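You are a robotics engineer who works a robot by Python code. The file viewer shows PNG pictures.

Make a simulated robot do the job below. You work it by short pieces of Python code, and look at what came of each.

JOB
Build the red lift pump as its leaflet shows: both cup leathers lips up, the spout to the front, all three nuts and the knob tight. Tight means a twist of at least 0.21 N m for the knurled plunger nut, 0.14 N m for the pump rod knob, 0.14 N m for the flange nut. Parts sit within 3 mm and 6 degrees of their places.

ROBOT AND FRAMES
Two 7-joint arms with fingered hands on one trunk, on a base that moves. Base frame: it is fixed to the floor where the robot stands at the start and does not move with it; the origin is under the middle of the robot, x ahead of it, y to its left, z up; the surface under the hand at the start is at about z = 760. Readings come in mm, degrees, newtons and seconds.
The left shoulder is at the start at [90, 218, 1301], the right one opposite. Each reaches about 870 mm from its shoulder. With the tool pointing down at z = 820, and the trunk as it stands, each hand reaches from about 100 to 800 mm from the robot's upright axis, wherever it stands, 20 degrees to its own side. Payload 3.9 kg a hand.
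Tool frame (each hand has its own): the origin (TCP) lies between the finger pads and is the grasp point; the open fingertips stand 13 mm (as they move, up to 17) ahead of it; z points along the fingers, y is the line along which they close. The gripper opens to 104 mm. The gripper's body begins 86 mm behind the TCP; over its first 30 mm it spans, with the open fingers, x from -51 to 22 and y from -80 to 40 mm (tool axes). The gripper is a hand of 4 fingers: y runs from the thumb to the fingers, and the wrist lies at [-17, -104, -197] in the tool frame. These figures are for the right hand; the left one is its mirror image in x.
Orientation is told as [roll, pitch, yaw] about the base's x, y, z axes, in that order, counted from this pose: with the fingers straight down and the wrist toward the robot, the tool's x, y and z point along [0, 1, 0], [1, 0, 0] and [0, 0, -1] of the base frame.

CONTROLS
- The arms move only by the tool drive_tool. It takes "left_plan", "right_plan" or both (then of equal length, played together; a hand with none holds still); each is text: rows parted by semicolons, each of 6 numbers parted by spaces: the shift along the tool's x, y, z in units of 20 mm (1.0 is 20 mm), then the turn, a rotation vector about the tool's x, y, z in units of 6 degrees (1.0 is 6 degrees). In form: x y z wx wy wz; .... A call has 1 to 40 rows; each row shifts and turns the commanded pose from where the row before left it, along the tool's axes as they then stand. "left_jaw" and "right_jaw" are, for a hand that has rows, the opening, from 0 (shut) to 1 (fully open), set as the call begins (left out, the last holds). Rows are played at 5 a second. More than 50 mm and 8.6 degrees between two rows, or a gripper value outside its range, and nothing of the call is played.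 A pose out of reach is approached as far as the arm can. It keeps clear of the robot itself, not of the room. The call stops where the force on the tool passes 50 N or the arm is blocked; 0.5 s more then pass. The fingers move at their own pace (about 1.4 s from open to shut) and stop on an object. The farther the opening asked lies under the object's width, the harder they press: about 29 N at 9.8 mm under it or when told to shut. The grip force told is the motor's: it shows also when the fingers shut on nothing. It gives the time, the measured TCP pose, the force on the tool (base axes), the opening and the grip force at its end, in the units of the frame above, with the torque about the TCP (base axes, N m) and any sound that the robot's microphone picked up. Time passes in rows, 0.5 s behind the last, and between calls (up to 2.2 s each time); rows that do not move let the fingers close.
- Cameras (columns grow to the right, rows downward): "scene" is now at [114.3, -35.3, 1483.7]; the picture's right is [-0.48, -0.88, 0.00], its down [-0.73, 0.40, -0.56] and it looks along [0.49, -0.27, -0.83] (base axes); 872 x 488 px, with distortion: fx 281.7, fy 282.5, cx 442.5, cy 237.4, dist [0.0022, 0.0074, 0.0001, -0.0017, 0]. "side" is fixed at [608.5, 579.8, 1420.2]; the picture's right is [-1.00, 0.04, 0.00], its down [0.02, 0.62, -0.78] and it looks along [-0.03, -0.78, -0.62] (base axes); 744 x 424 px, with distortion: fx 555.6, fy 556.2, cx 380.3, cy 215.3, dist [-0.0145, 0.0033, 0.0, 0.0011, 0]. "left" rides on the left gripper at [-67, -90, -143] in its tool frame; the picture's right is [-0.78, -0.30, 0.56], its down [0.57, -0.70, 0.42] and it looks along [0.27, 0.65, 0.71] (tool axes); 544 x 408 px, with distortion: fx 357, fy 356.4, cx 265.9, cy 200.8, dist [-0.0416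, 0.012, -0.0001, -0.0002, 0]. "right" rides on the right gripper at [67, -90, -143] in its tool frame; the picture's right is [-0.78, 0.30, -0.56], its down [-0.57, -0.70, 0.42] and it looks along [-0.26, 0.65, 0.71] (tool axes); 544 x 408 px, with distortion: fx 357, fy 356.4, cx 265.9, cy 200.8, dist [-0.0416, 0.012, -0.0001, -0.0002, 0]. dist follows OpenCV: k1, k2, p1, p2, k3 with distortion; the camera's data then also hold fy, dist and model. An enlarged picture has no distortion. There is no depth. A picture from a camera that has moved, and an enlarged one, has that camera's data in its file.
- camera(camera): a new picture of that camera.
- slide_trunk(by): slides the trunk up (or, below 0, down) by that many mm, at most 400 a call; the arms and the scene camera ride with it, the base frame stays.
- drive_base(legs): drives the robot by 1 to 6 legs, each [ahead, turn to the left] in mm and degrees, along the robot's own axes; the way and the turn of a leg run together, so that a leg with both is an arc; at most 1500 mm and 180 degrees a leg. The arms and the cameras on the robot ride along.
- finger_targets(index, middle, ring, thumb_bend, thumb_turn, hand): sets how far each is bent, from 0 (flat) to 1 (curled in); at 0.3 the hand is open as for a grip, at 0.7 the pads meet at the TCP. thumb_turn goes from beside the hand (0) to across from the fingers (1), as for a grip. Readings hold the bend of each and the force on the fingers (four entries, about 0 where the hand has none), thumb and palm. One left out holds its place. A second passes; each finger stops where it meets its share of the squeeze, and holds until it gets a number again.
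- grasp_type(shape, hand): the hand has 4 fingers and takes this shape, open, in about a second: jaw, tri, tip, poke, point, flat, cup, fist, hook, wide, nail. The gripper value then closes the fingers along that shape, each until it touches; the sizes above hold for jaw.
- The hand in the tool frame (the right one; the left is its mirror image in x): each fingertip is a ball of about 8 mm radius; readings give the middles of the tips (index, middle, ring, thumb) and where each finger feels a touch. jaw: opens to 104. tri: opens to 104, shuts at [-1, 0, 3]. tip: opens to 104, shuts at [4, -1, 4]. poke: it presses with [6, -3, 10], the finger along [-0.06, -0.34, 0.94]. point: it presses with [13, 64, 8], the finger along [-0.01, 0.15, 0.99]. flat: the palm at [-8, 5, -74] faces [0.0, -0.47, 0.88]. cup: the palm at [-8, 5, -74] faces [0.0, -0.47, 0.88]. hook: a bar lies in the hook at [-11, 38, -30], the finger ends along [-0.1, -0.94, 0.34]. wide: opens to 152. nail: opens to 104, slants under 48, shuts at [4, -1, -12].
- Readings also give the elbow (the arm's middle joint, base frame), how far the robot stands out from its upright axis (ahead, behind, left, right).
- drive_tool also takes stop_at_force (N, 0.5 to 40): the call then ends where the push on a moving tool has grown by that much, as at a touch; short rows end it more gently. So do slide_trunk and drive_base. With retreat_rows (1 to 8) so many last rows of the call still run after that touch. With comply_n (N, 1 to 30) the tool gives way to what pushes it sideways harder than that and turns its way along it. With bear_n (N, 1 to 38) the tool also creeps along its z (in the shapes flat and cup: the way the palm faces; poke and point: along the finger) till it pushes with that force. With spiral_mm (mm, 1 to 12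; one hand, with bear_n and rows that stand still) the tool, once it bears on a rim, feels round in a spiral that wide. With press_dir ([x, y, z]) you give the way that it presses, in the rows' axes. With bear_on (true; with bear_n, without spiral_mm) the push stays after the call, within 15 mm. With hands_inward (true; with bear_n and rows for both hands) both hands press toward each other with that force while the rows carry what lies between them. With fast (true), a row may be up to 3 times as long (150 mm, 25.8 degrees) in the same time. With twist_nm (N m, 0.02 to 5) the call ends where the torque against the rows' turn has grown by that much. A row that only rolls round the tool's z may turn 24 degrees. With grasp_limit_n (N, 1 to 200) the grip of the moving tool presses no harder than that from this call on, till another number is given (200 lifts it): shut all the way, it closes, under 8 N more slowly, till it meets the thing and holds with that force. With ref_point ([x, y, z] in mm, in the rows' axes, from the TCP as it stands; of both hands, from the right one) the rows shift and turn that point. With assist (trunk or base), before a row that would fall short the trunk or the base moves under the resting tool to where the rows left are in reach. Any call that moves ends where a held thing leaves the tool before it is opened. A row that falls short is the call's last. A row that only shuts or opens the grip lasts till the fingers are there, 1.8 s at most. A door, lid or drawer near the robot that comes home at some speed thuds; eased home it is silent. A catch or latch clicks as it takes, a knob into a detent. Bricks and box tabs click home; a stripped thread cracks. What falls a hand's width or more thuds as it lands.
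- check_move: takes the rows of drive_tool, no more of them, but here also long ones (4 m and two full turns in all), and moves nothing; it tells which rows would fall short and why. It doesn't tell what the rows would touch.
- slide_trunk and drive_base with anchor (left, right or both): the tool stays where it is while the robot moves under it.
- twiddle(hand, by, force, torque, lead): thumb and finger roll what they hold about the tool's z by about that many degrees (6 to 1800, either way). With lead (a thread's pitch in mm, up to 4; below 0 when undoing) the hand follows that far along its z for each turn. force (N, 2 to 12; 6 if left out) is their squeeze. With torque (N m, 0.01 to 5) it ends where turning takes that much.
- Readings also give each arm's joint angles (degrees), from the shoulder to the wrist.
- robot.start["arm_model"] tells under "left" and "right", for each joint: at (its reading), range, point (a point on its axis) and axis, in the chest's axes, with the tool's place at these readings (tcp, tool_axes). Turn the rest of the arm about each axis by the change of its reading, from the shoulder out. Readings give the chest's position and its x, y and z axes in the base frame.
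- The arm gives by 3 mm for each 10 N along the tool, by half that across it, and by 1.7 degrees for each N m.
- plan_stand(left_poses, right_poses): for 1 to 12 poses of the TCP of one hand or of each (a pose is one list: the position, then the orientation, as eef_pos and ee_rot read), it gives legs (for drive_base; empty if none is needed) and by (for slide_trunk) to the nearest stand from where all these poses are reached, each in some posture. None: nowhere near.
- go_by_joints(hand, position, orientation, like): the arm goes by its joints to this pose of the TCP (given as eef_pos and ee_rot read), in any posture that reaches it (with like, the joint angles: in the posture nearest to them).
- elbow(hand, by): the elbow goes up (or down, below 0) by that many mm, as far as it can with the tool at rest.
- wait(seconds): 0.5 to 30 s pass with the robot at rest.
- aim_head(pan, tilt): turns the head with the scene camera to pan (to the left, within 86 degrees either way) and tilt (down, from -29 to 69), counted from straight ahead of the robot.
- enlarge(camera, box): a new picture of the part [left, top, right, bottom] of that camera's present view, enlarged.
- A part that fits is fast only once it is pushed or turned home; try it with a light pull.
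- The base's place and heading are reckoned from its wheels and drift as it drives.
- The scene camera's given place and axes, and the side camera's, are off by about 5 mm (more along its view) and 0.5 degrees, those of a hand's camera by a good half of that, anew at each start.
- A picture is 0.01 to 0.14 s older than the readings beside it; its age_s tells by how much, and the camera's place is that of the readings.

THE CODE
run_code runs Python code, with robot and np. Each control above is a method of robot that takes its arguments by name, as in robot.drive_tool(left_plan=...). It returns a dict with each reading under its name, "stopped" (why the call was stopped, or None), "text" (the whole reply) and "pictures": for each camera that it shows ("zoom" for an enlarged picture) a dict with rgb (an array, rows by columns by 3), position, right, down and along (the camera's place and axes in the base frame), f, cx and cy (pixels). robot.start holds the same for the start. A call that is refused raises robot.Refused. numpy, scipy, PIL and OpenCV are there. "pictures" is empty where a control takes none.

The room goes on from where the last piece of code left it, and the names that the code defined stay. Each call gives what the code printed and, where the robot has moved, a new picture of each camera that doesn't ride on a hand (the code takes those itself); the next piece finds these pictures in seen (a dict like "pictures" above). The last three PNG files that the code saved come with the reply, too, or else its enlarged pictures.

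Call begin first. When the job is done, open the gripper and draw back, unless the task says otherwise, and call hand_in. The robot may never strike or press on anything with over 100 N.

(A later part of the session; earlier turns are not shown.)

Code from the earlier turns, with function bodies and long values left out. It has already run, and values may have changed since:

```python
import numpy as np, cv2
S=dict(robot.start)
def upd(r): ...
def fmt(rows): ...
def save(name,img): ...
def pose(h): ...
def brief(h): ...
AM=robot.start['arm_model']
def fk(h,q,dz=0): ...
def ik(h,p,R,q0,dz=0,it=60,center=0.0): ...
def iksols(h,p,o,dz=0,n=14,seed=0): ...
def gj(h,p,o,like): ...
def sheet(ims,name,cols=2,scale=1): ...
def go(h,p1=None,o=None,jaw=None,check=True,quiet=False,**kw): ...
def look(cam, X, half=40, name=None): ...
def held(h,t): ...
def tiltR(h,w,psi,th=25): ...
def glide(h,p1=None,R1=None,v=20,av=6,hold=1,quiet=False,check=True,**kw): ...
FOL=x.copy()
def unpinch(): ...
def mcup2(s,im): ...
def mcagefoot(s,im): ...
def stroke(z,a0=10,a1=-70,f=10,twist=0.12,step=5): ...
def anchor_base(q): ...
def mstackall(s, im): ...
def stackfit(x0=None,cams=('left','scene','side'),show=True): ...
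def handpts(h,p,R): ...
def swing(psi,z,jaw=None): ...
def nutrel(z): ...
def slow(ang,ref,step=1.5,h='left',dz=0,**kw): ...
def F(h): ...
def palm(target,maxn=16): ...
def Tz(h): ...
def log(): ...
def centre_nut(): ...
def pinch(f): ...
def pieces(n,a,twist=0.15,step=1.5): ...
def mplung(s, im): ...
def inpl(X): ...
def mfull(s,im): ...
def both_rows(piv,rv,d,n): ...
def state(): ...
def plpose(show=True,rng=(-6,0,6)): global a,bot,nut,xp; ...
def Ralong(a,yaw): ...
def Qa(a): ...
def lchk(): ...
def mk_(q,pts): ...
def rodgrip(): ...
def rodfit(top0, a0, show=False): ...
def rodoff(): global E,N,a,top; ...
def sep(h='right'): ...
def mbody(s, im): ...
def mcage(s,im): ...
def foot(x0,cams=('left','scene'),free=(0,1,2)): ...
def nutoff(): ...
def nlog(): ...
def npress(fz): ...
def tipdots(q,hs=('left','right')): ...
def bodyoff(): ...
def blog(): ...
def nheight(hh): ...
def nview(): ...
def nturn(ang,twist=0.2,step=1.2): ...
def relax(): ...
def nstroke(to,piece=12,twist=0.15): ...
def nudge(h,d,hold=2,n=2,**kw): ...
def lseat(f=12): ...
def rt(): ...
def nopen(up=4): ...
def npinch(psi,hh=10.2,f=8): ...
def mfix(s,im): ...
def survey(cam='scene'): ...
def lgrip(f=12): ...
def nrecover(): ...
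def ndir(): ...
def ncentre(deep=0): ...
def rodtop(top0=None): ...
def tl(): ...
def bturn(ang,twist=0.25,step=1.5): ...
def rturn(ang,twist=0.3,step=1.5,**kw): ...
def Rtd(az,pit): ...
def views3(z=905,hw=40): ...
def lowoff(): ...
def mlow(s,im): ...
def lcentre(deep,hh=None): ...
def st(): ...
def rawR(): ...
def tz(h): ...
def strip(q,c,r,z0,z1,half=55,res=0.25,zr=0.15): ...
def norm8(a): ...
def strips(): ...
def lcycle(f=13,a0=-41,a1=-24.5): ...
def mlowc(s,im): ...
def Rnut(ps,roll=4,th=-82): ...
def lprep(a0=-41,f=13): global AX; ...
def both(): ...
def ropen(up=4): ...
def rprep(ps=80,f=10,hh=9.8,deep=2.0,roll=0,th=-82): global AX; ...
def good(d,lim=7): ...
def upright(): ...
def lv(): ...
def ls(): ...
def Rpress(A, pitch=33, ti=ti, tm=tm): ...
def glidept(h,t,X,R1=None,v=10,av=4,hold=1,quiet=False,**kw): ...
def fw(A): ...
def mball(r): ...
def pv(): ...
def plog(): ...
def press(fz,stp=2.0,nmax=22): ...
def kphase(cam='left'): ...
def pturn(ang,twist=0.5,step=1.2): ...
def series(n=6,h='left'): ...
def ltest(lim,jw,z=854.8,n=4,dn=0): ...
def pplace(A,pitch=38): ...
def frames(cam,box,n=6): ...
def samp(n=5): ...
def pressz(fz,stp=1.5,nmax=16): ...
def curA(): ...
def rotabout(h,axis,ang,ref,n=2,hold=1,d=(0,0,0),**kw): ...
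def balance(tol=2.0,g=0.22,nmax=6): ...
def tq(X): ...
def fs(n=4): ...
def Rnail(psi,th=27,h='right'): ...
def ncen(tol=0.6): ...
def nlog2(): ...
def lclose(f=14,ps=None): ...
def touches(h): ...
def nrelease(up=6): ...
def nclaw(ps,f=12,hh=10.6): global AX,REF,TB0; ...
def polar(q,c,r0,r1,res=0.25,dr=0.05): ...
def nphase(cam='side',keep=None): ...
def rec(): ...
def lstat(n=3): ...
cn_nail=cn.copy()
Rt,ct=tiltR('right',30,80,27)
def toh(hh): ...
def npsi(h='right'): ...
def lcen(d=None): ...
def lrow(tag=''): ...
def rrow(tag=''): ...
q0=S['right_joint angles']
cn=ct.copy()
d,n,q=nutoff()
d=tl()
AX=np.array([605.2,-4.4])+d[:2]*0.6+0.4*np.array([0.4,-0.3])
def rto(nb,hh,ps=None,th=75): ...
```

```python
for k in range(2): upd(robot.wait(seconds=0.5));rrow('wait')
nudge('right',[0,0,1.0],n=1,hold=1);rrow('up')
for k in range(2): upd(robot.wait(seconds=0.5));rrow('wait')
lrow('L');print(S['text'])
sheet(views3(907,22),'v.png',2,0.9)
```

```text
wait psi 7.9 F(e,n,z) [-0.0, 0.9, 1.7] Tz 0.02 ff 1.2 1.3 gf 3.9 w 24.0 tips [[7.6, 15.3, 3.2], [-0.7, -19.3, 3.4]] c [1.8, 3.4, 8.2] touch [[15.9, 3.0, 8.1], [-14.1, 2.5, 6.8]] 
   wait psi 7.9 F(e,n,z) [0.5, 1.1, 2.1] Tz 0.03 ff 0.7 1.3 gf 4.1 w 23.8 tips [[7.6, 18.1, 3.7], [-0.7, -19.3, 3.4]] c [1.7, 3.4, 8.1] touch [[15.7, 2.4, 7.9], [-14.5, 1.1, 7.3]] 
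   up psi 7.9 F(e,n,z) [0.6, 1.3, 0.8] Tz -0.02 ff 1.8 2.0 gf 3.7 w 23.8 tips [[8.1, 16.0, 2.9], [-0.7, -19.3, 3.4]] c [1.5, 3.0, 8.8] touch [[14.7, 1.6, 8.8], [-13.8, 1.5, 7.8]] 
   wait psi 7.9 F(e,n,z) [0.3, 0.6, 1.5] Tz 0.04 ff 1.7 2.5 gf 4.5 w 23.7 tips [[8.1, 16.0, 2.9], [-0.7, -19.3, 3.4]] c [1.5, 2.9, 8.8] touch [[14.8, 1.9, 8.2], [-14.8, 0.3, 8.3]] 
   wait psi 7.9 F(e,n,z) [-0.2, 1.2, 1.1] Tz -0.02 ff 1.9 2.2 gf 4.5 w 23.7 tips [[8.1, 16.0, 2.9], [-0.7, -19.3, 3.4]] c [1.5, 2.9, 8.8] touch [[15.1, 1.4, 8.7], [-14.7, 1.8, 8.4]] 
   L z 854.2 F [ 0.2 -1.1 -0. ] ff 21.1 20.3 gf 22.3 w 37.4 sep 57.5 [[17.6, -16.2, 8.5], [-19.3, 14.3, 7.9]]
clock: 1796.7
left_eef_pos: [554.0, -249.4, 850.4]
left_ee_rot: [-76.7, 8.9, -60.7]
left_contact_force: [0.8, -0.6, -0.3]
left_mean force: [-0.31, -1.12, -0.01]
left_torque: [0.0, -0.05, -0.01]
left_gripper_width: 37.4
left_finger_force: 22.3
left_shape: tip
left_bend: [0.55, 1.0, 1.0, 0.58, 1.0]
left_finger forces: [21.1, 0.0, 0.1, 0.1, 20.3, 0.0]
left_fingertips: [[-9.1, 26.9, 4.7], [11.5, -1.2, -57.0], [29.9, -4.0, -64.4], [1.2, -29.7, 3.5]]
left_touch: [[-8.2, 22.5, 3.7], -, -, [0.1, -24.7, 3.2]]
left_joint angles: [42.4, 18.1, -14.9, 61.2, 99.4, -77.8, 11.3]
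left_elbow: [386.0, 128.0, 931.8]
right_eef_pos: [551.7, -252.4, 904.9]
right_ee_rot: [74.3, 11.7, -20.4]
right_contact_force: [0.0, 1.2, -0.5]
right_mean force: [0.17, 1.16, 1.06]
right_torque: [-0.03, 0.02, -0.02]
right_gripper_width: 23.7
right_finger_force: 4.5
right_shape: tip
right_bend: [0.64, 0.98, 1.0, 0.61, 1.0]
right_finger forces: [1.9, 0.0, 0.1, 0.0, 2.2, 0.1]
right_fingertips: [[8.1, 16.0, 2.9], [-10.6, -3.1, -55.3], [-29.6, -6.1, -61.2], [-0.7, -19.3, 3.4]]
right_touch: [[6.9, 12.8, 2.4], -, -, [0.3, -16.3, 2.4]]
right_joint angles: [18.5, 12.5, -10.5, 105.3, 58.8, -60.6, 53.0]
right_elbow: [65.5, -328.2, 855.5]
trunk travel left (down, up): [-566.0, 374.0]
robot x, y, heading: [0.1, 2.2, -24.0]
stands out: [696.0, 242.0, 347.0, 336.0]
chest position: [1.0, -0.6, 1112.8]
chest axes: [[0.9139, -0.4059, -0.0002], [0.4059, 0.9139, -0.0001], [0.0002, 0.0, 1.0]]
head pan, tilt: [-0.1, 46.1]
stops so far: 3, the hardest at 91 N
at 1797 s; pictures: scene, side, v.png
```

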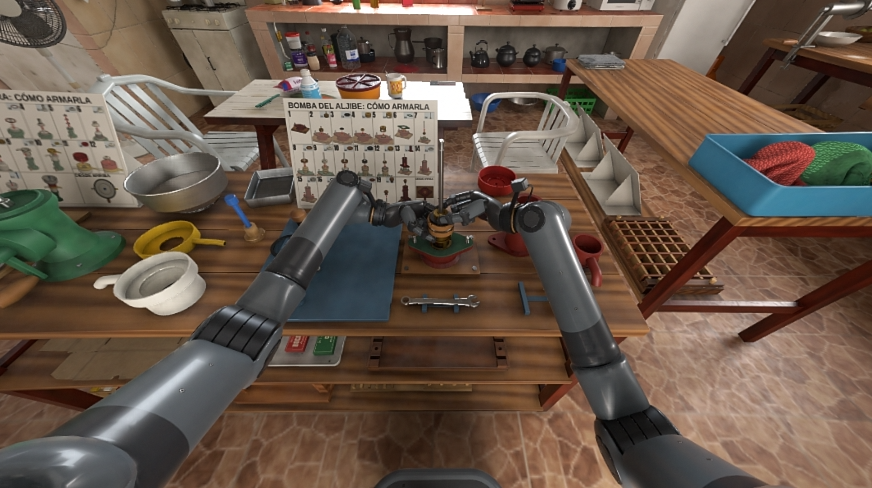

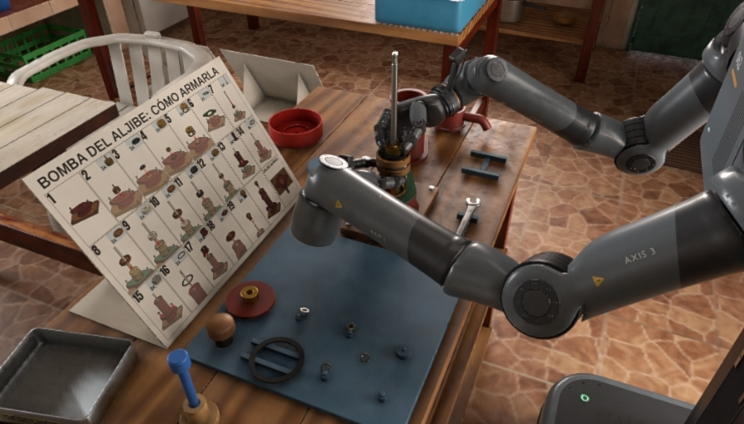

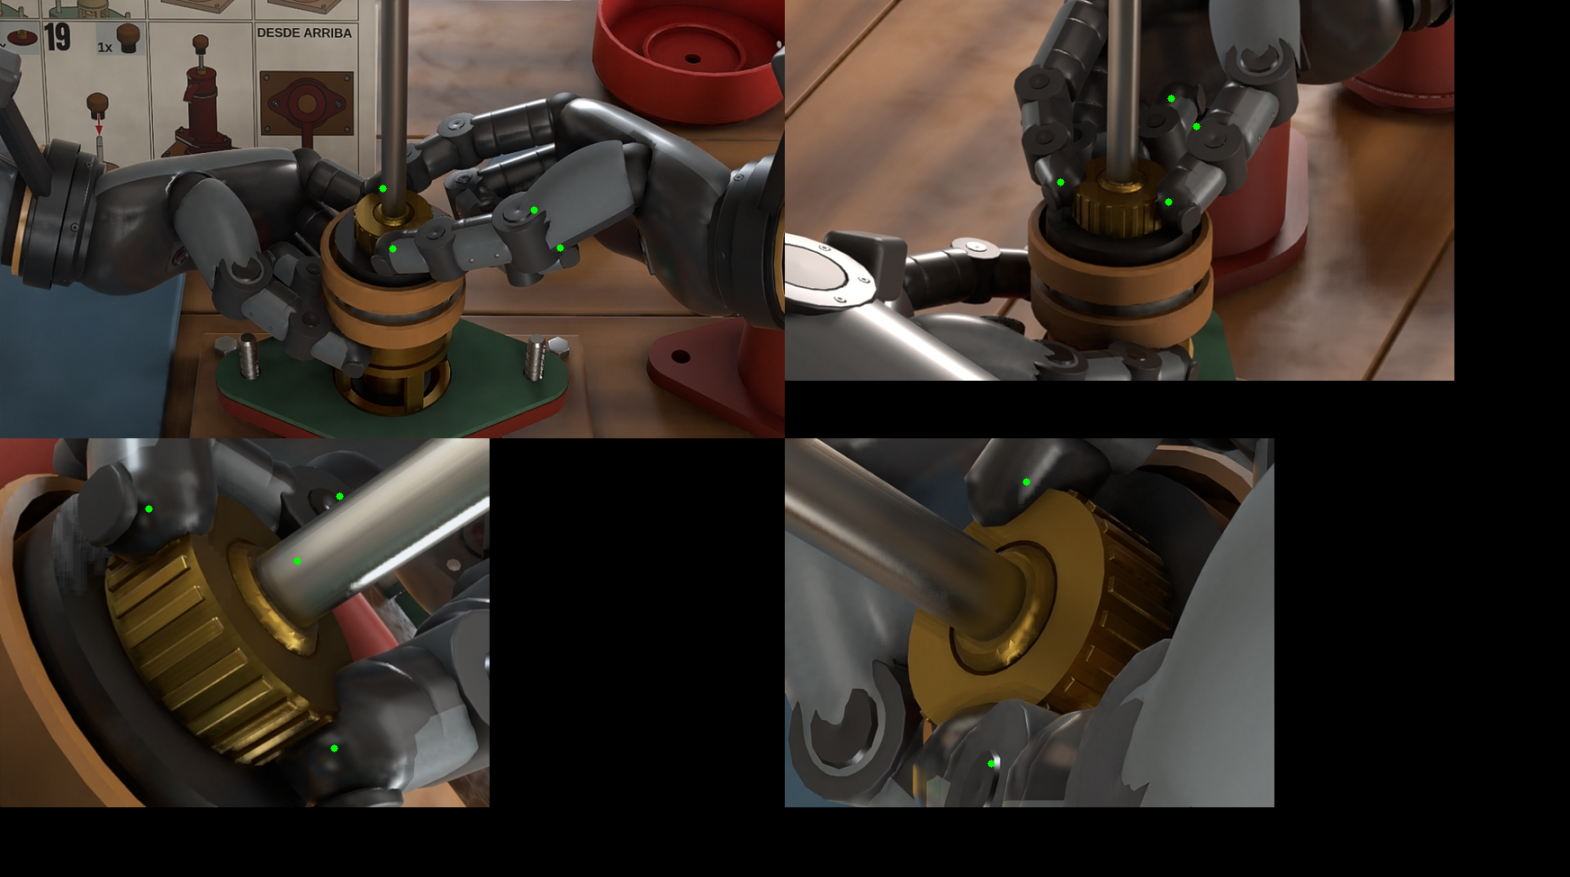

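```python
def rlim(f,n=1): return upd(robot.drive_tool(right_plan=fmt([np.zeros(6)]*n),grasp_limit_n=f))
def bad():
    t=touches('right')
    if len(t)<2: return S['right_gripper_width']<19
    p,R=pose('right');x=[p+R@k for k in t]
    return np.linalg.norm(x[0]-x[1])<26.5 or max(k[2] for k in x)-FOL[2]>11.8
nudge('right',[0,0,0.5],n=1,hold=0)
for f in(9,15,21,26):
    rlim(f);rrow('%d N'%f)
    if bad(): print('bad');rlim(4);break
else:
    upd(robot.wait(seconds=0.5));rrow('wait')
lrow('L');tl()
sheet(views3(907,25),'v.png',2,0.8)
```

```text
9 N psi 7.9 F(e,n,z) [0.4, 1.4, -0.2] Tz 0.01 ff 6.9 6.4 gf 9.1 w 20.6 tips [[7.8, 15.3, 3.7], [-1.1, -18.8, 2.1]] c [0.9, 2.5, 10.4] touch [[15.3, 1.8, 11.0], [-14.9, 0.5, 8.6]] 
   15 N psi 7.9 F(e,n,z) [0.4, 2.2, 0.2] Tz -0.09 ff 12.6 12.6 gf 14.8 w 20.2 tips [[8.4, 13.9, 3.2], [-1.1, -18.8, 2.1]] c [1.1, 3.7, 8.8] touch [[14.6, 3.6, 9.1], [-13.9, 1.0, 7.0]] 
   21 N psi 7.9 F(e,n,z) [0.5, 3.3, 0.5] Tz -0.04 ff 13.1 12.9 gf 15.7 w 19.5 tips [[8.4, 13.9, 3.2], [-1.1, -18.8, 2.1]] c [1.0, 3.8, 8.8] touch [[14.9, 2.7, 9.1], [-13.9, 0.9, 6.9]] 
   26 N psi 7.9 F(e,n,z) [0.5, 3.3, 0.6] Tz -0.02 ff 11.3 10.7 gf 11.3 w 17.7 tips [[8.0, 14.8, 4.2], [-1.1, -18.8, 2.1]] c [1.1, 3.6, 8.8] touch [[14.2, 3.1, 10.7], [-13.6, 0.2, 7.5]] 
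   wait psi 7.9 F(e,n,z) [0.9, 2.9, 0.4] Tz 0.00 ff 10.7 10.3 gf 11.8 w 18.4 tips [[8.0, 14.8, 4.2], [-1.1, -18.8, 2.1]] c [1.2, 3.6, 8.6] touch [[15.3, 2.7, 9.3], [-13.9, 0.9, 7.5]] 
   L z 854.9 F [-0.5 -2.2  0.6] ff 21.2 20.5 gf 21.7 w 35.5 sep 52.7 [[18.7, -17.8, 9.6], [-18.4, 13.3, 8.3]]
   top [-1.6 -3.9  0.2]
at 1800 s; pictures: scene, side, v.png
```

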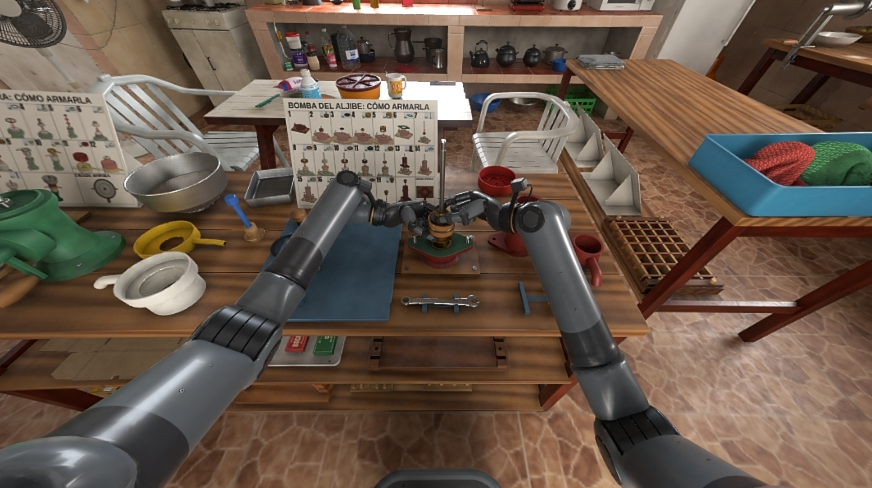

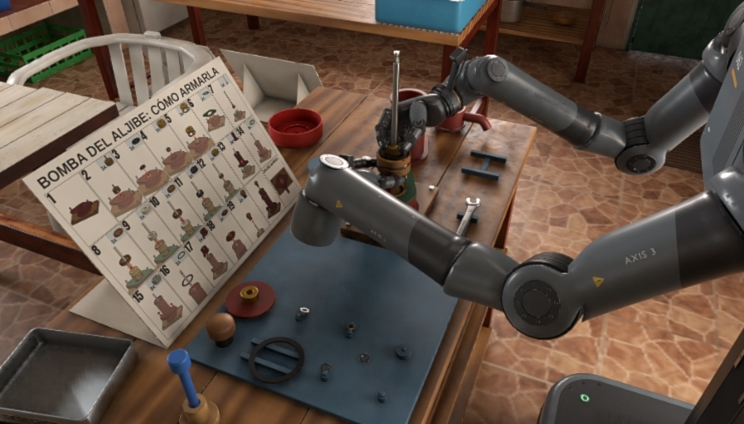

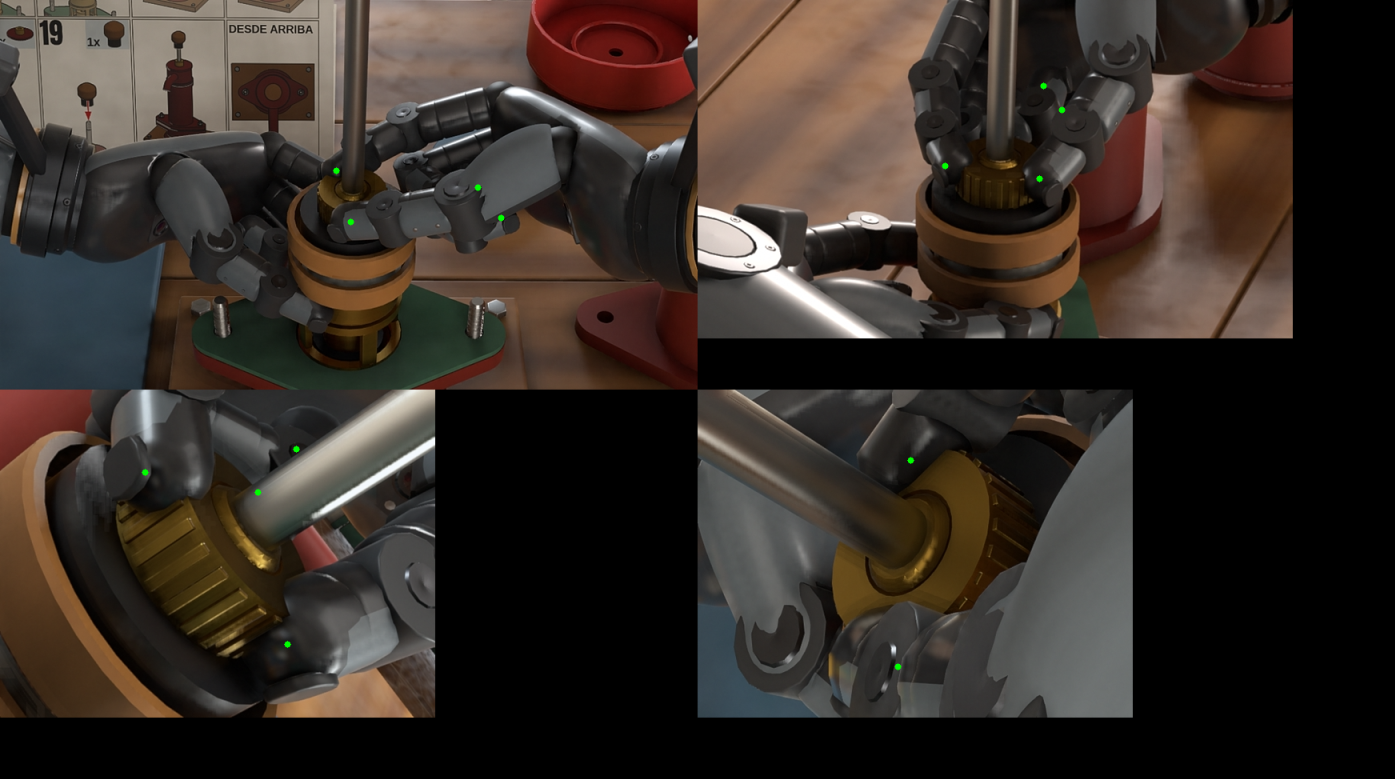

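```python
go('right',jaw=0.32,check=False,quiet=True,hold=2);d=tl()
print(AX)
X=np.r_[AX+fw(npsi()+90)[:2]*1.2+fw(npsi())[:2]*0.5,FOL[2]+8.8]
for k in range(4):
    e=X-held('right',cn)
    if np.linalg.norm(e)<0.6: break
    f=nudge('right',e*0.8,n=2,hold=1)
rrow('open')
go('right',jaw=0.02,check=False,quiet=True,hold=1,grasp_limit_n=9);rrow('9N')
for f in(15,21,27):
    rlim(f);rrow('%d N'%f)
    if bad(): print('bad');rlim(4);break
else:
    upd(robot.wait(seconds=0.5));rrow('wait')
lrow('L');tl()
sheet(views3(907,25),'v.png',2,0.8)
```

```text
top [-0.6 -0.5 -0.1]
[605.35  -4.6 ]
   open psi 7.9 F(e,n,z) [0.4, -0.2, 0.2] Tz 0.01 ff 0.0 0.1 gf 0.0 w 33.6 tips [[9.8, 23.2, 3.4], [0.8, -25.5, 2.9]] c [-0.3, 0.6, 8.6] touch [] 
   9N psi 7.9 F(e,n,z) [1.0, 0.6, 0.5] Tz 0.08 ff 8.0 6.4 gf 9.3 w 21.1 tips [[8.0, 16.2, 3.1], [-0.2, -18.2, 1.6]] c [-0.2, 1.0, 9.1] touch [[14.4, 1.6, 9.8], [-16.1, 0.4, 8.3]] 
   15 N psi 7.9 F(e,n,z) [1.3, -1.0, 3.5] Tz 0.02 ff 14.4 12.3 gf 15.1 w 18.8 tips [[8.4, 16.3, 4.8], [-2.8, -17.8, 2.0]] c [-0.6, 0.2, 11.2] touch [[14.2, -0.3, 11.7], [-15.9, -2.1, 8.6]] 
   21 N psi 7.5 F(e,n,z) [0.9, -8.9, 8.6] Tz 0.02 ff 0.0 0.0 gf 0.1 w 14.9 tips [[7.5, 7.3, 1.9], [-1.5, -10.5, 0.6]] c [-0.2, -5.0, 13.3] touch [] 
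bad
   L z 857.3 F [-2.  10.8  1.3] ff 19.0 16.3 gf 22.1 w 34.1 sep 50.9 [[14.0, -9.2, 11.9], [-20.0, 22.0, 6.3]]
   top [ 4.9  0.8 -0. ]
at 1808 s; pictures: scene, side, v.png
```

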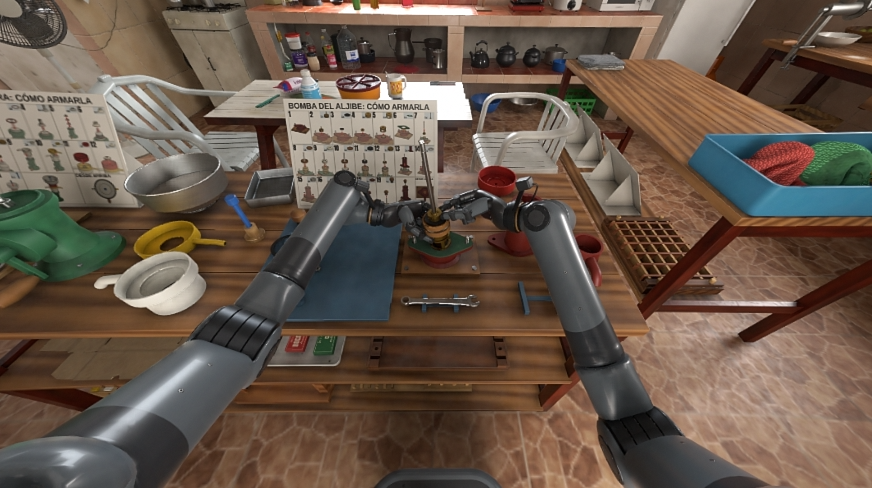

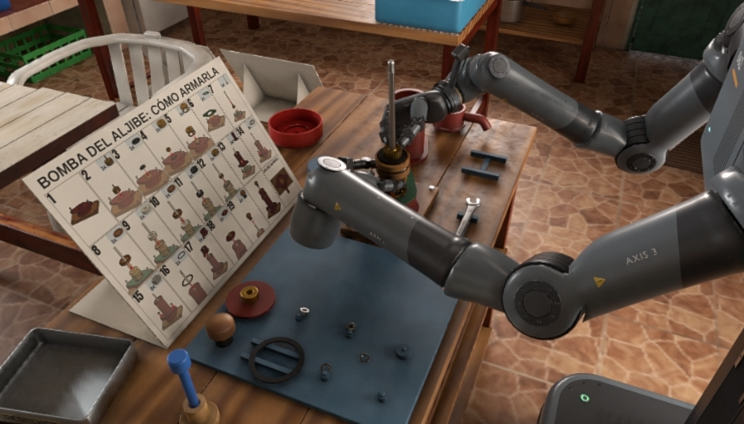

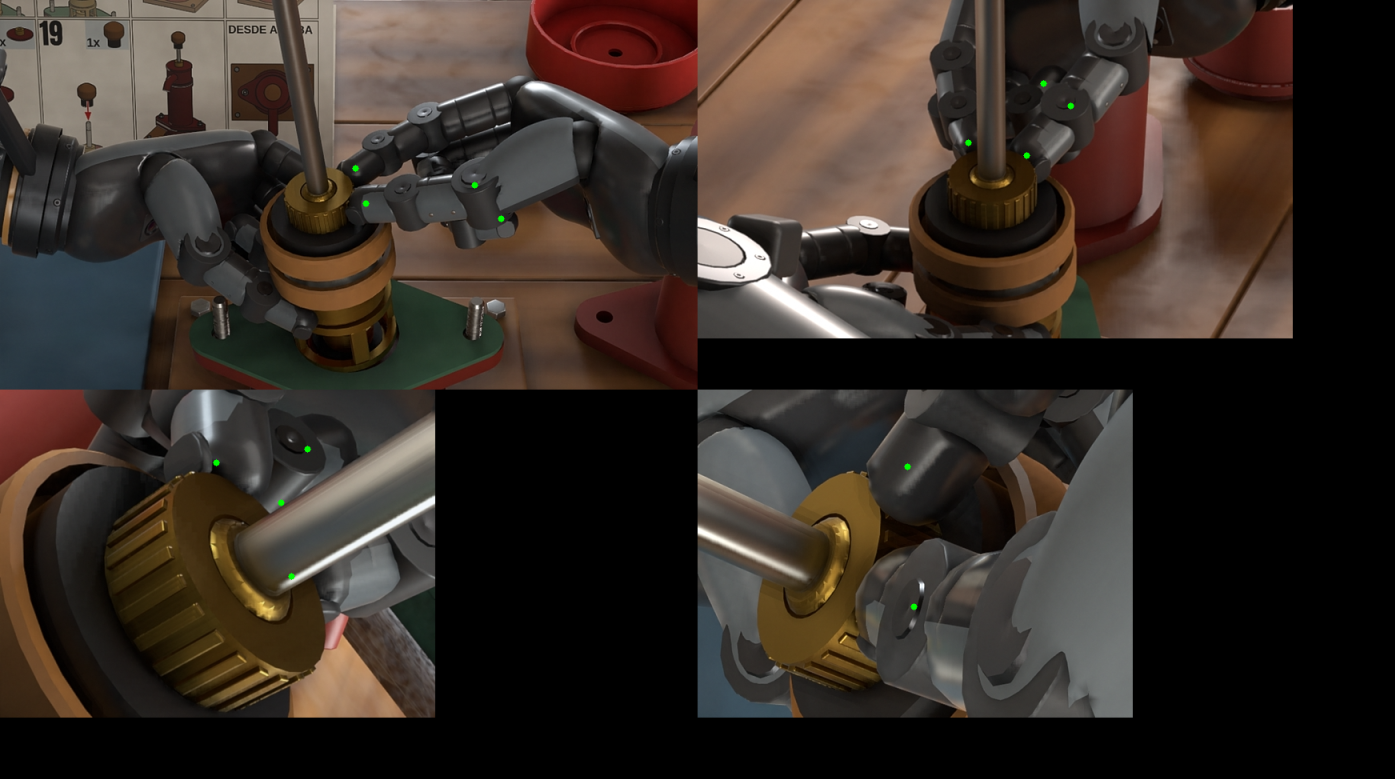

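```python
go('right',jaw=0.36,check=False,quiet=True,hold=3);rrow('open')
nudge('right',[0,0,4],n=2,hold=1);rrow('up');lrow('L');tl()
go('left',jaw=0.52,check=False,quiet=True,hold=3);tl()
survey('scene');im1=survey.im
sheet([im1]+views3(870,60)[1:],'v.png',2,0.8)
```

```text
open psi 7.3 F(e,n,z) [0.3, -1.6, 0.4] Tz -0.00 ff 0.0 0.0 gf 0.1 w 35.3 tips [[9.3, 25.0, 3.3], [0.5, -27.3, 2.7]] c [2.3, -9.3, 11.9] touch [] 
   up psi 7.8 F(e,n,z) [0.3, -0.4, 0.9] Tz -0.03 ff 0.0 0.0 gf 0.1 w 35.3 tips [[9.3, 25.0, 3.3], [0.5, -27.3, 2.7]] c [-0.1, 1.6, 13.3] touch [] 
   L z 853.5 F [-0.9  1.  -0.8] ff 21.9 22.6 gf 22.1 w 31.5 sep 49.4 [[16.5, -15.4, 9.0], [-18.8, 14.9, 4.7]]
   top [1.4 8.4 0.7]
   top [-1.7  0.1 -0. ]
  anchor (array([-0.6, -0.3,  0.9]), 79, 0.06)
  gasket [-0.6  0.8  0.1] 128 0.06
  cage [-2.6  0.9] 36 0.14
  plunger [-1.6 -0. ] 70 0.14
at 1814 s; pictures: scene, side, v.png
```

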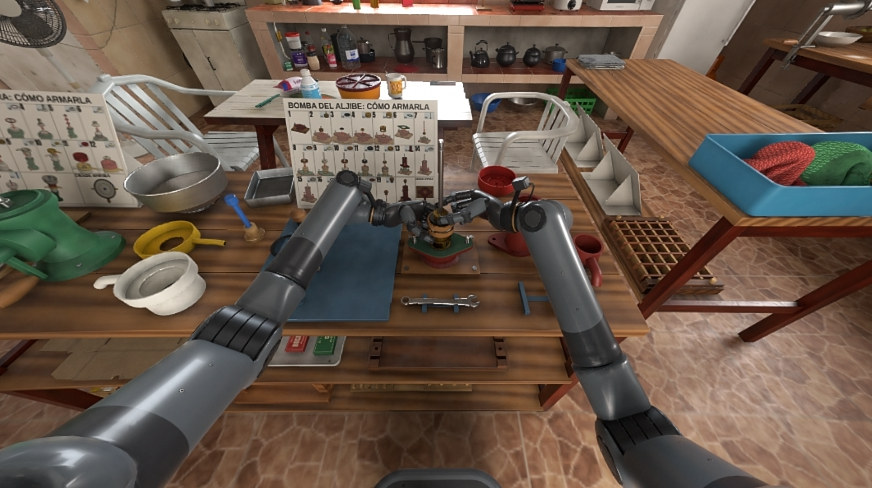

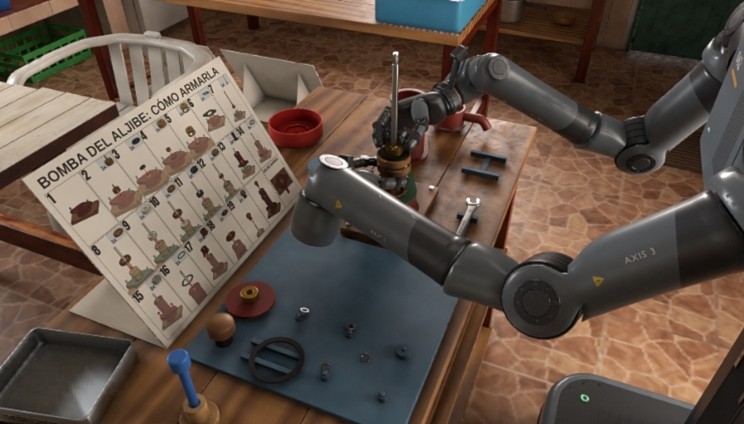

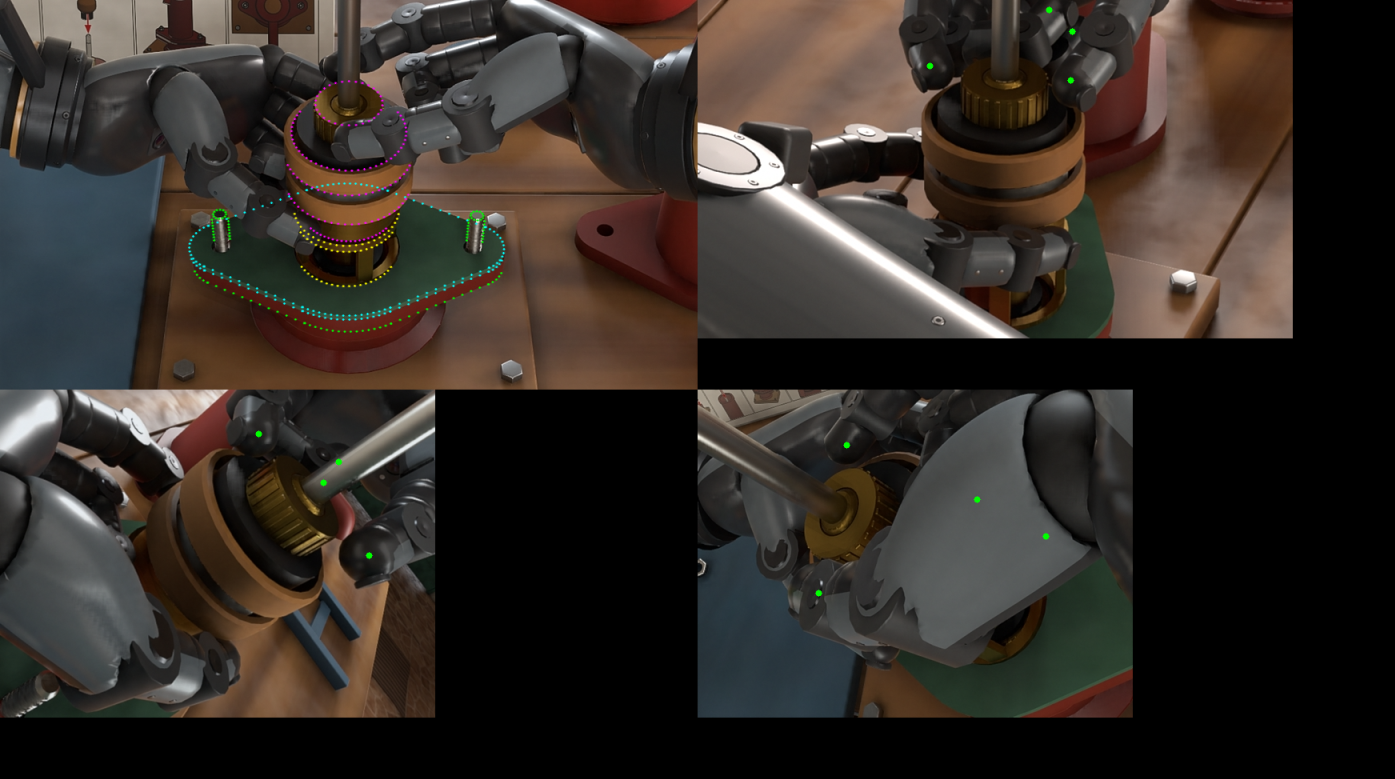

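```python
print(AM['right']['range'])
print(held('right',cn),S['right_joint angles'])
save('r.png',look('left',held('right',[0,0,-25]),50)['rgb'])
```

```text
[[-66.0, 170.0], [-23.0, 147.0], [-147.0, 147.0], [2.0, 144.0], [-164.0, 164.0], [-115.0, 115.0], [-172.0, 172.0]]
[604.6   -3.   912.93] [18.4, 12.7, -10.4, 106.1, 58.6, -61.0, 53.9]
at 1814 s; pictures: r.png
```

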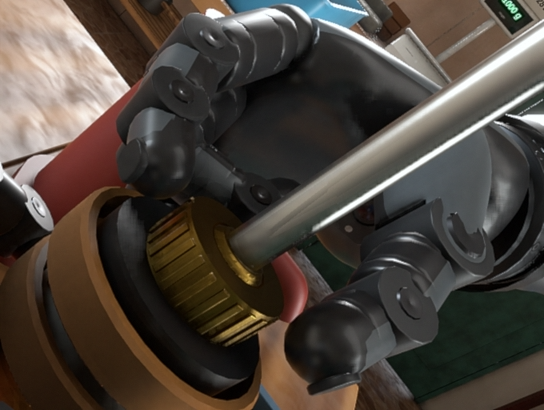

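```python
cN=cn_nail+[0,0,3.7]
for th in(-80,-90):
  for az in(-20,0,20,40,55):
    R=Rnail(az+90,th);p=np.r_[AX,908]-R@cN
    print(th,az,'z',R[:,2].round(2),'wrist',(p+R@[-17,-104,-197]).round(),'cam',(p+R@[67,-90,-143]).round())
    for dz in(0,100):
        for q,m,pts in iksols('right',p,R,dz,n=10)[:2]: print('     dz',dz,q.round().tolist(),round(m),'elbow',pts[3].round())
save('r.png',look('scene',np.r_[AX,900],150)['rgb'])
```

```text
-80 -20 z [ 0.93 -0.33 -0.18] wrist [396. -42. 943.] cam [442. -28. 855.]
     dz 0 [19.0, 23.0, -49.0, 104.0, -49.0, -41.0, 1.0] 40 elbow [ 191. -307.  863.]
     dz 0 [74.0, 47.0, -86.0, 117.0, 163.0, 70.0, -151.0] 1 elbow [ 345. -353. 1094.]
     dz 100 [23.0, 28.0, -59.0, 90.0, -67.0, -41.0, 30.0] 51 elbow [ 204. -325.  976.]
     dz 100 [54.0, 40.0, -81.0, 107.0, 145.0, 64.0, -152.0] 19 elbow [ 314. -348. 1095.]
-80 0 z [ 0.98  0.01 -0.18] wrist [ 421. -112.  943.] cam [460. -82. 855.]
     dz 0 [28.0, 44.0, -55.0, 106.0, -50.0, -20.0, 23.0] 38 elbow [ 223. -392.  930.]
     dz 0 [19.0, 33.0, -45.0, 108.0, -33.0, -17.0, -6.0] 36 elbow [ 187. -357.  883.]
     dz 100 [33.0, 43.0, -65.0, 90.0, -86.0, -24.0, 65.0] 54 elbow [ 239. -386. 1038.]
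     dz 100 [5.0, 14.0, -34.0, 92.0, -47.0, 2.0, -14.0] 37 elbow [ 120. -277.  934.]
-80 20 z [ 0.92  0.34 -0.18] wrist [ 469. -168.  943.] cam [ 495. -127.  855.]
     dz 0 [17.0, 31.0, -29.0, 95.0, -70.0, 25.0, 30.0] 49 elbow [ 186. -351.  879.]
     dz 0 [26.0, 46.0, -49.0, 104.0, -15.0, 7.0, -11.0] 40 elbow [ 215. -403.  934.]
     dz 100 [15.0, 29.0, -39.0, 86.0, -38.0, 22.0, -8.0] 52 elbow [ 172. -340.  968.]
     dz 100 [24.0, 41.0, -56.0, 98.0, 21.0, 11.0, -54.0] 46 elbow [ 205. -386. 1012.]
-80 40 z [ 0.75  0.64 -0.18] wrist [ 533. -205.  943.] cam [ 544. -157.  855.]
     dz 0 [30.0, 40.0, -41.0, 85.0, -37.0, 42.0, 9.0] 59 elbow [ 237. -379.  930.]
     dz 0 [42.0, 53.0, -63.0, 92.0, -2.0, 33.0, -13.0] 52 elbow [ 262. -415.  997.]
     dz 100 [36.0, 43.0, -64.0, 78.0, -5.0, 41.0, -21.0] 66 elbow [ 253. -381. 1046.]
     dz 100 [27.0, 33.0, -45.0, 72.0, -32.0, 47.0, -7.0] 56 elbow [ 227. -351. 1002.]
-80 55 z [ 0.56  0.81 -0.18] wrist [ 587. -217.  943.] cam [ 586. -168.  855.]
     dz 0 [47.0, 46.0, -62.0, 74.0, -14.0, 57.0, -4.0] 58 elbow [ 288. -383.  992.]
     dz 0 [29.0, 17.0, -6.0, 88.0, 105.0, -79.0, -141.0] 31 elbow [ 247. -288.  889.]
     dz 100 [43.0, 36.0, -64.0, 59.0, -15.0, 64.0, -14.0] 51 elbow [ 285. -345. 1051.]
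     dz 100 [28.0, 13.0, -6.0, 73.0, 103.0, -82.0, -156.0] 16 elbow [ 241. -268.  980.]
-90 -20 z [ 0.94 -0.34  0.  ] wrist [392. -41. 910.] cam [453. -32. 830.]
     dz 0 [25.0, 29.0, -56.0, 100.0, -65.0, -43.0, 18.0] 44 elbow [ 214. -333.  885.]
     dz 0 [64.0, 45.0, -83.0, 117.0, 147.0, 71.0, -157.0] 15 elbow [ 332. -357. 1049.]
     dz 100 [26.0, 28.0, -63.0, 84.0, -81.0, -46.0, 41.0] 51 elbow [ 217. -326.  984.]
     dz 100 [42.0, 36.0, -74.0, 104.0, 127.0, 61.0, -157.0] 15 elbow [ 278. -346. 1043.]
-90 0 z [1.   0.01 0.  ] wrist [ 418. -112.  910.] cam [472. -82. 830.]
     dz 0 [31.0, 45.0, -56.0, 100.0, -83.0, -23.0, 52.0] 44 elbow [ 231. -397.  941.]
     dz 0 [7.0, 17.0, -31.0, 100.0, -67.0, 2.0, 4.0] 40 elbow [ 135. -292.  840.]
     dz 100 [40.0, 44.0, -75.0, 85.0, -94.0, -38.0, 73.0] 59 elbow [ 262. -380. 1054.]
     dz 100 [2.0, 11.0, -35.0, 95.0, 2.0, 6.0, -73.0] 34 elbow [ 104. -259.  929.]
-90 20 z [0.94 0.35 0.  ] wrist [ 466. -169.  910.] cam [ 506. -123.  830.]
     dz 0 [12.0, 23.0, -27.0, 93.0, -56.0, 27.0, 3.0] 46 elbow [ 162. -319.  856.]
     dz 0 [18.0, 36.0, -42.0, 100.0, -18.0, 15.0, -24.0] 44 elbow [ 186. -371.  891.]
     dz 100 [20.0, 37.0, -54.0, 92.0, 17.0, 22.0, -60.0] 52 elbow [ 192. -369.  993.]
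     dz 100 [62.0, 48.0, -98.0, 79.0, -112.0, -46.0, 109.0] 49 elbow [ 318. -376. 1140.]
-90 40 z [0.76 0.65 0.  ] wrist [ 531. -207.  910.] cam [ 553. -150.  830.]
     dz 0 [26.0, 36.0, -39.0, 83.0, -30.0, 45.0, -7.0] 59 elbow [ 224. -364.  909.]
     dz 0 [37.0, 49.0, -60.0, 90.0, 3.0, 39.0, -28.0] 54 elbow [ 251. -405.  969.]
     dz 100 [33.0, 38.0, -61.0, 73.0, -1.0, 48.0, -34.0] 61 elbow [ 244. -365. 1024.]
     dz 100 [24.0, 27.0, -40.0, 67.0, -30.0, 54.0, -19.0] 50 elbow [ 216. -327.  983.]
-90 55 z [0.57 0.82 0.  ] wrist [ 586. -220.  910.] cam [ 592. -159.  830.]
     dz 0 [43.0, 43.0, -60.0, 72.0, -8.0, 62.0, -16.0] 53 elbow [ 282. -374.  972.]
     dz 0 [88.0, 44.0, -118.0, 65.0, -131.0, -74.0, 149.0] 23 elbow [ 359. -327. 1144.]
     dz 100 [41.0, 32.0, -64.0, 53.0, -9.0, 71.0, -25.0] 44 elbow [ 282. -328. 1037.]
     dz 100 [28.0, 8.0, 1.0, 67.0, 105.0, -87.0, -168.0] 4 elbow [ 241. -248.  977.]
at 1814 s; pictures: r.png
```

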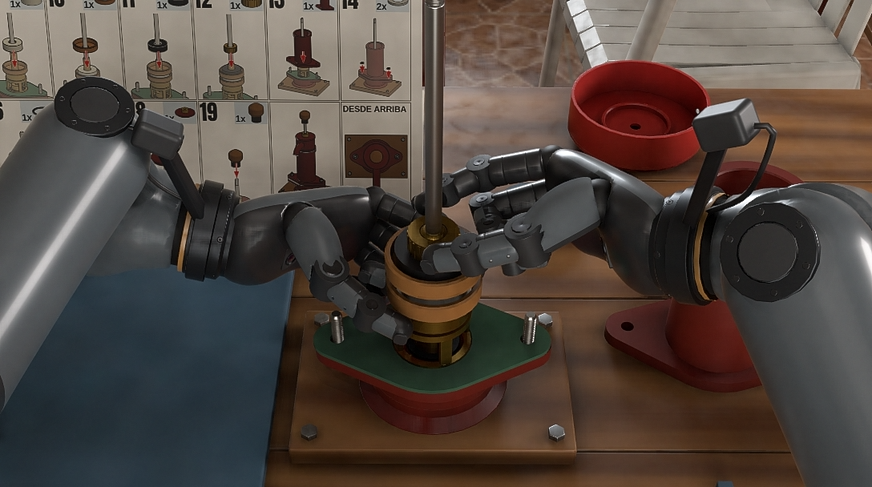

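```python
p,R=pose('right')
glide('right',p+np.r_[-fw(98)[:2]*45,25],v=10,quiet=True)
glide('right',[520,-130,1010],v=20,quiet=True);brief('right')
q0=np.array(S['right_joint angles'])
R1=Rnail(42+90,-85);p1=np.array([500,-110,1010.])
q1,e,m,pts=ik('right',p1,R1,[30,40,-41,85,-37,42,9],center=0.3);print(q1.round(),e,m)
for s in np.linspace(0,1,9):
    P_,Rt_,pts,axs=fk('right',q0+(q1-q0)*s);print(round(s,2),P_.round(),'cam',(P_+Rt_@[67,-90,-143]).round(),'wrist',pts[5].round(),'elbow',pts[3].round())
tl()
save('r.png',look('scene',np.r_[AX,900],150)['rgb'])
```

```text
right p [ 519.5 -130.  1006.9] rpy [74.2 11.7  3.4] F [0.9 0.3 1.1] T [ 0.02 -0.    0.  ] w 35.3 gf 0.0 ff [0.0, 0.1, 0.0, 0.0, 0.0, 0.0] stop: None
[  6.  62. -19. 114. -28.  47.  10.] 7.011045434954631e-14 30.243681768408223
0.0 [ 519. -130. 1009.] cam [ 459. -253. 1128.] wrist [ 436. -329. 1066.] elbow [ 150. -341.  861.]
0.12 [ 574. -165. 1010.] cam [ 462. -255. 1122.] wrist [ 439. -334. 1065.] elbow [ 147. -361.  870.]
0.25 [ 612. -200. 1025.] cam [ 461. -251. 1111.] wrist [ 441. -337. 1064.] elbow [ 144. -380.  881.]
0.38 [ 633. -225. 1050.] cam [ 457. -244. 1094.] wrist [ 441. -338. 1064.] elbow [ 140. -398.  894.]
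0.5 [ 635. -230. 1078.] cam [ 454. -237. 1070.] wrist [ 440. -336. 1062.] elbow [ 137. -416.  907.]
0.62 [ 622. -212. 1098.] cam [ 451. -235. 1040.] wrist [ 438. -333. 1058.] elbow [ 133. -432.  922.]
0.75 [ 593. -177. 1097.] cam [ 448. -239. 1006.] wrist [ 435. -328. 1051.] elbow [ 129. -447.  939.]
0.88 [ 552. -138. 1068.] cam [ 445. -250.  973.] wrist [ 432. -323. 1040.] elbow [ 125. -460.  956.]
1.0 [ 500. -110. 1010.] cam [ 441. -267.  940.] wrist [ 426. -320. 1024.] elbow [ 121. -473.  975.]
   top [-1.6  0.  -0.1]
at 1819 s; pictures: scene, side, r.png
```

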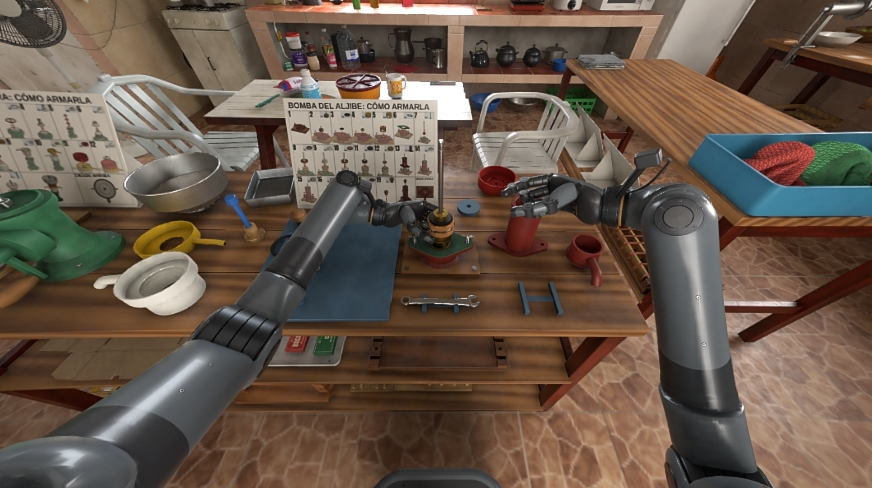

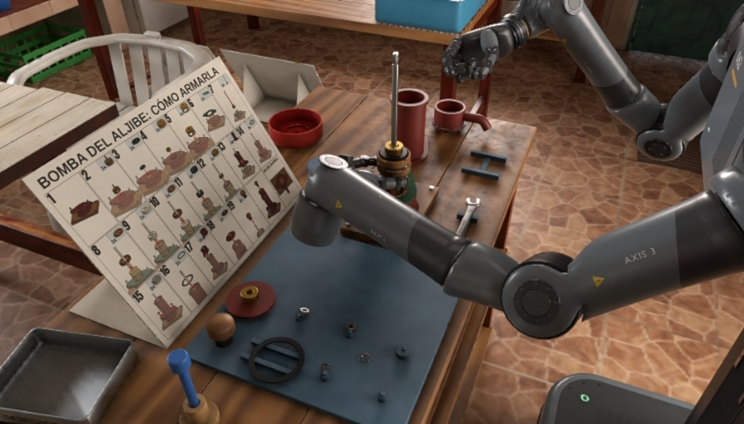

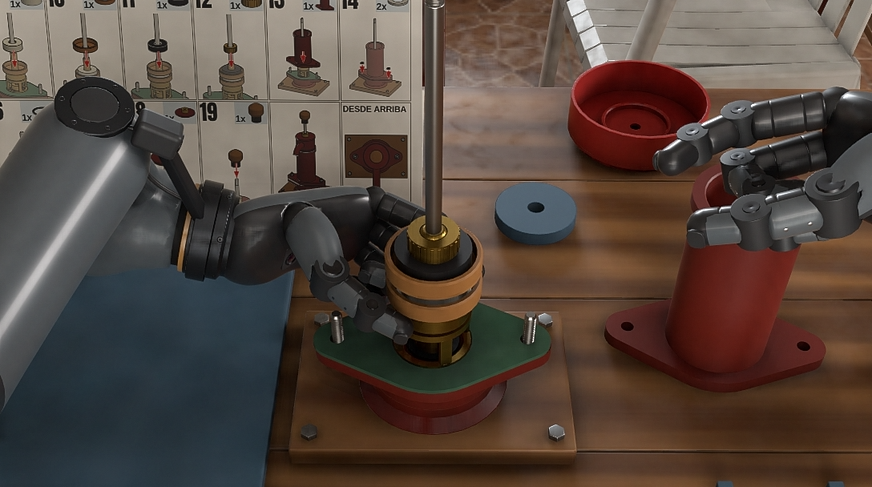

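```python
gj('right',p1,R1,q1);brief('right');print(S['right_joint angles'])
upd(robot.grasp_type(shape='nail',hand='right'))
go('right',jaw=0.22,check=False,quiet=True,hold=3,grasp_limit_n=200);print(S['right_fingertips'],S['right_gripper_width'])
X=held('right',cN)
sheet([tipdots(look(c,X,45),('right',)) for c in('scene','side')]+[tipdots(look('right',X,40),('right',))],'v.png',2,1)
```

```text
right p [ 499.9 -109.2 1009.4] rpy [-84.9 -10.8 131.4] F [-0.3  0.1  0.2] T [ 0.01 -0.02  0.  ] w 35.3 gf 0.0 ff [0.1, 0.0, 0.1, 0.0, 0.0, 0.1] stop: None
[6.3, 65.9, -21.2, 115.1, -22.1, 45.4, 6.1]
[[9.1, 17.5, -11.9], [-10.9, -2.7, -46.2], [-29.3, -6.9, -53.5], [-0.4, -20.0, -13.5]] 22.6
at 1825 s; pictures: scene, side, v.png
```

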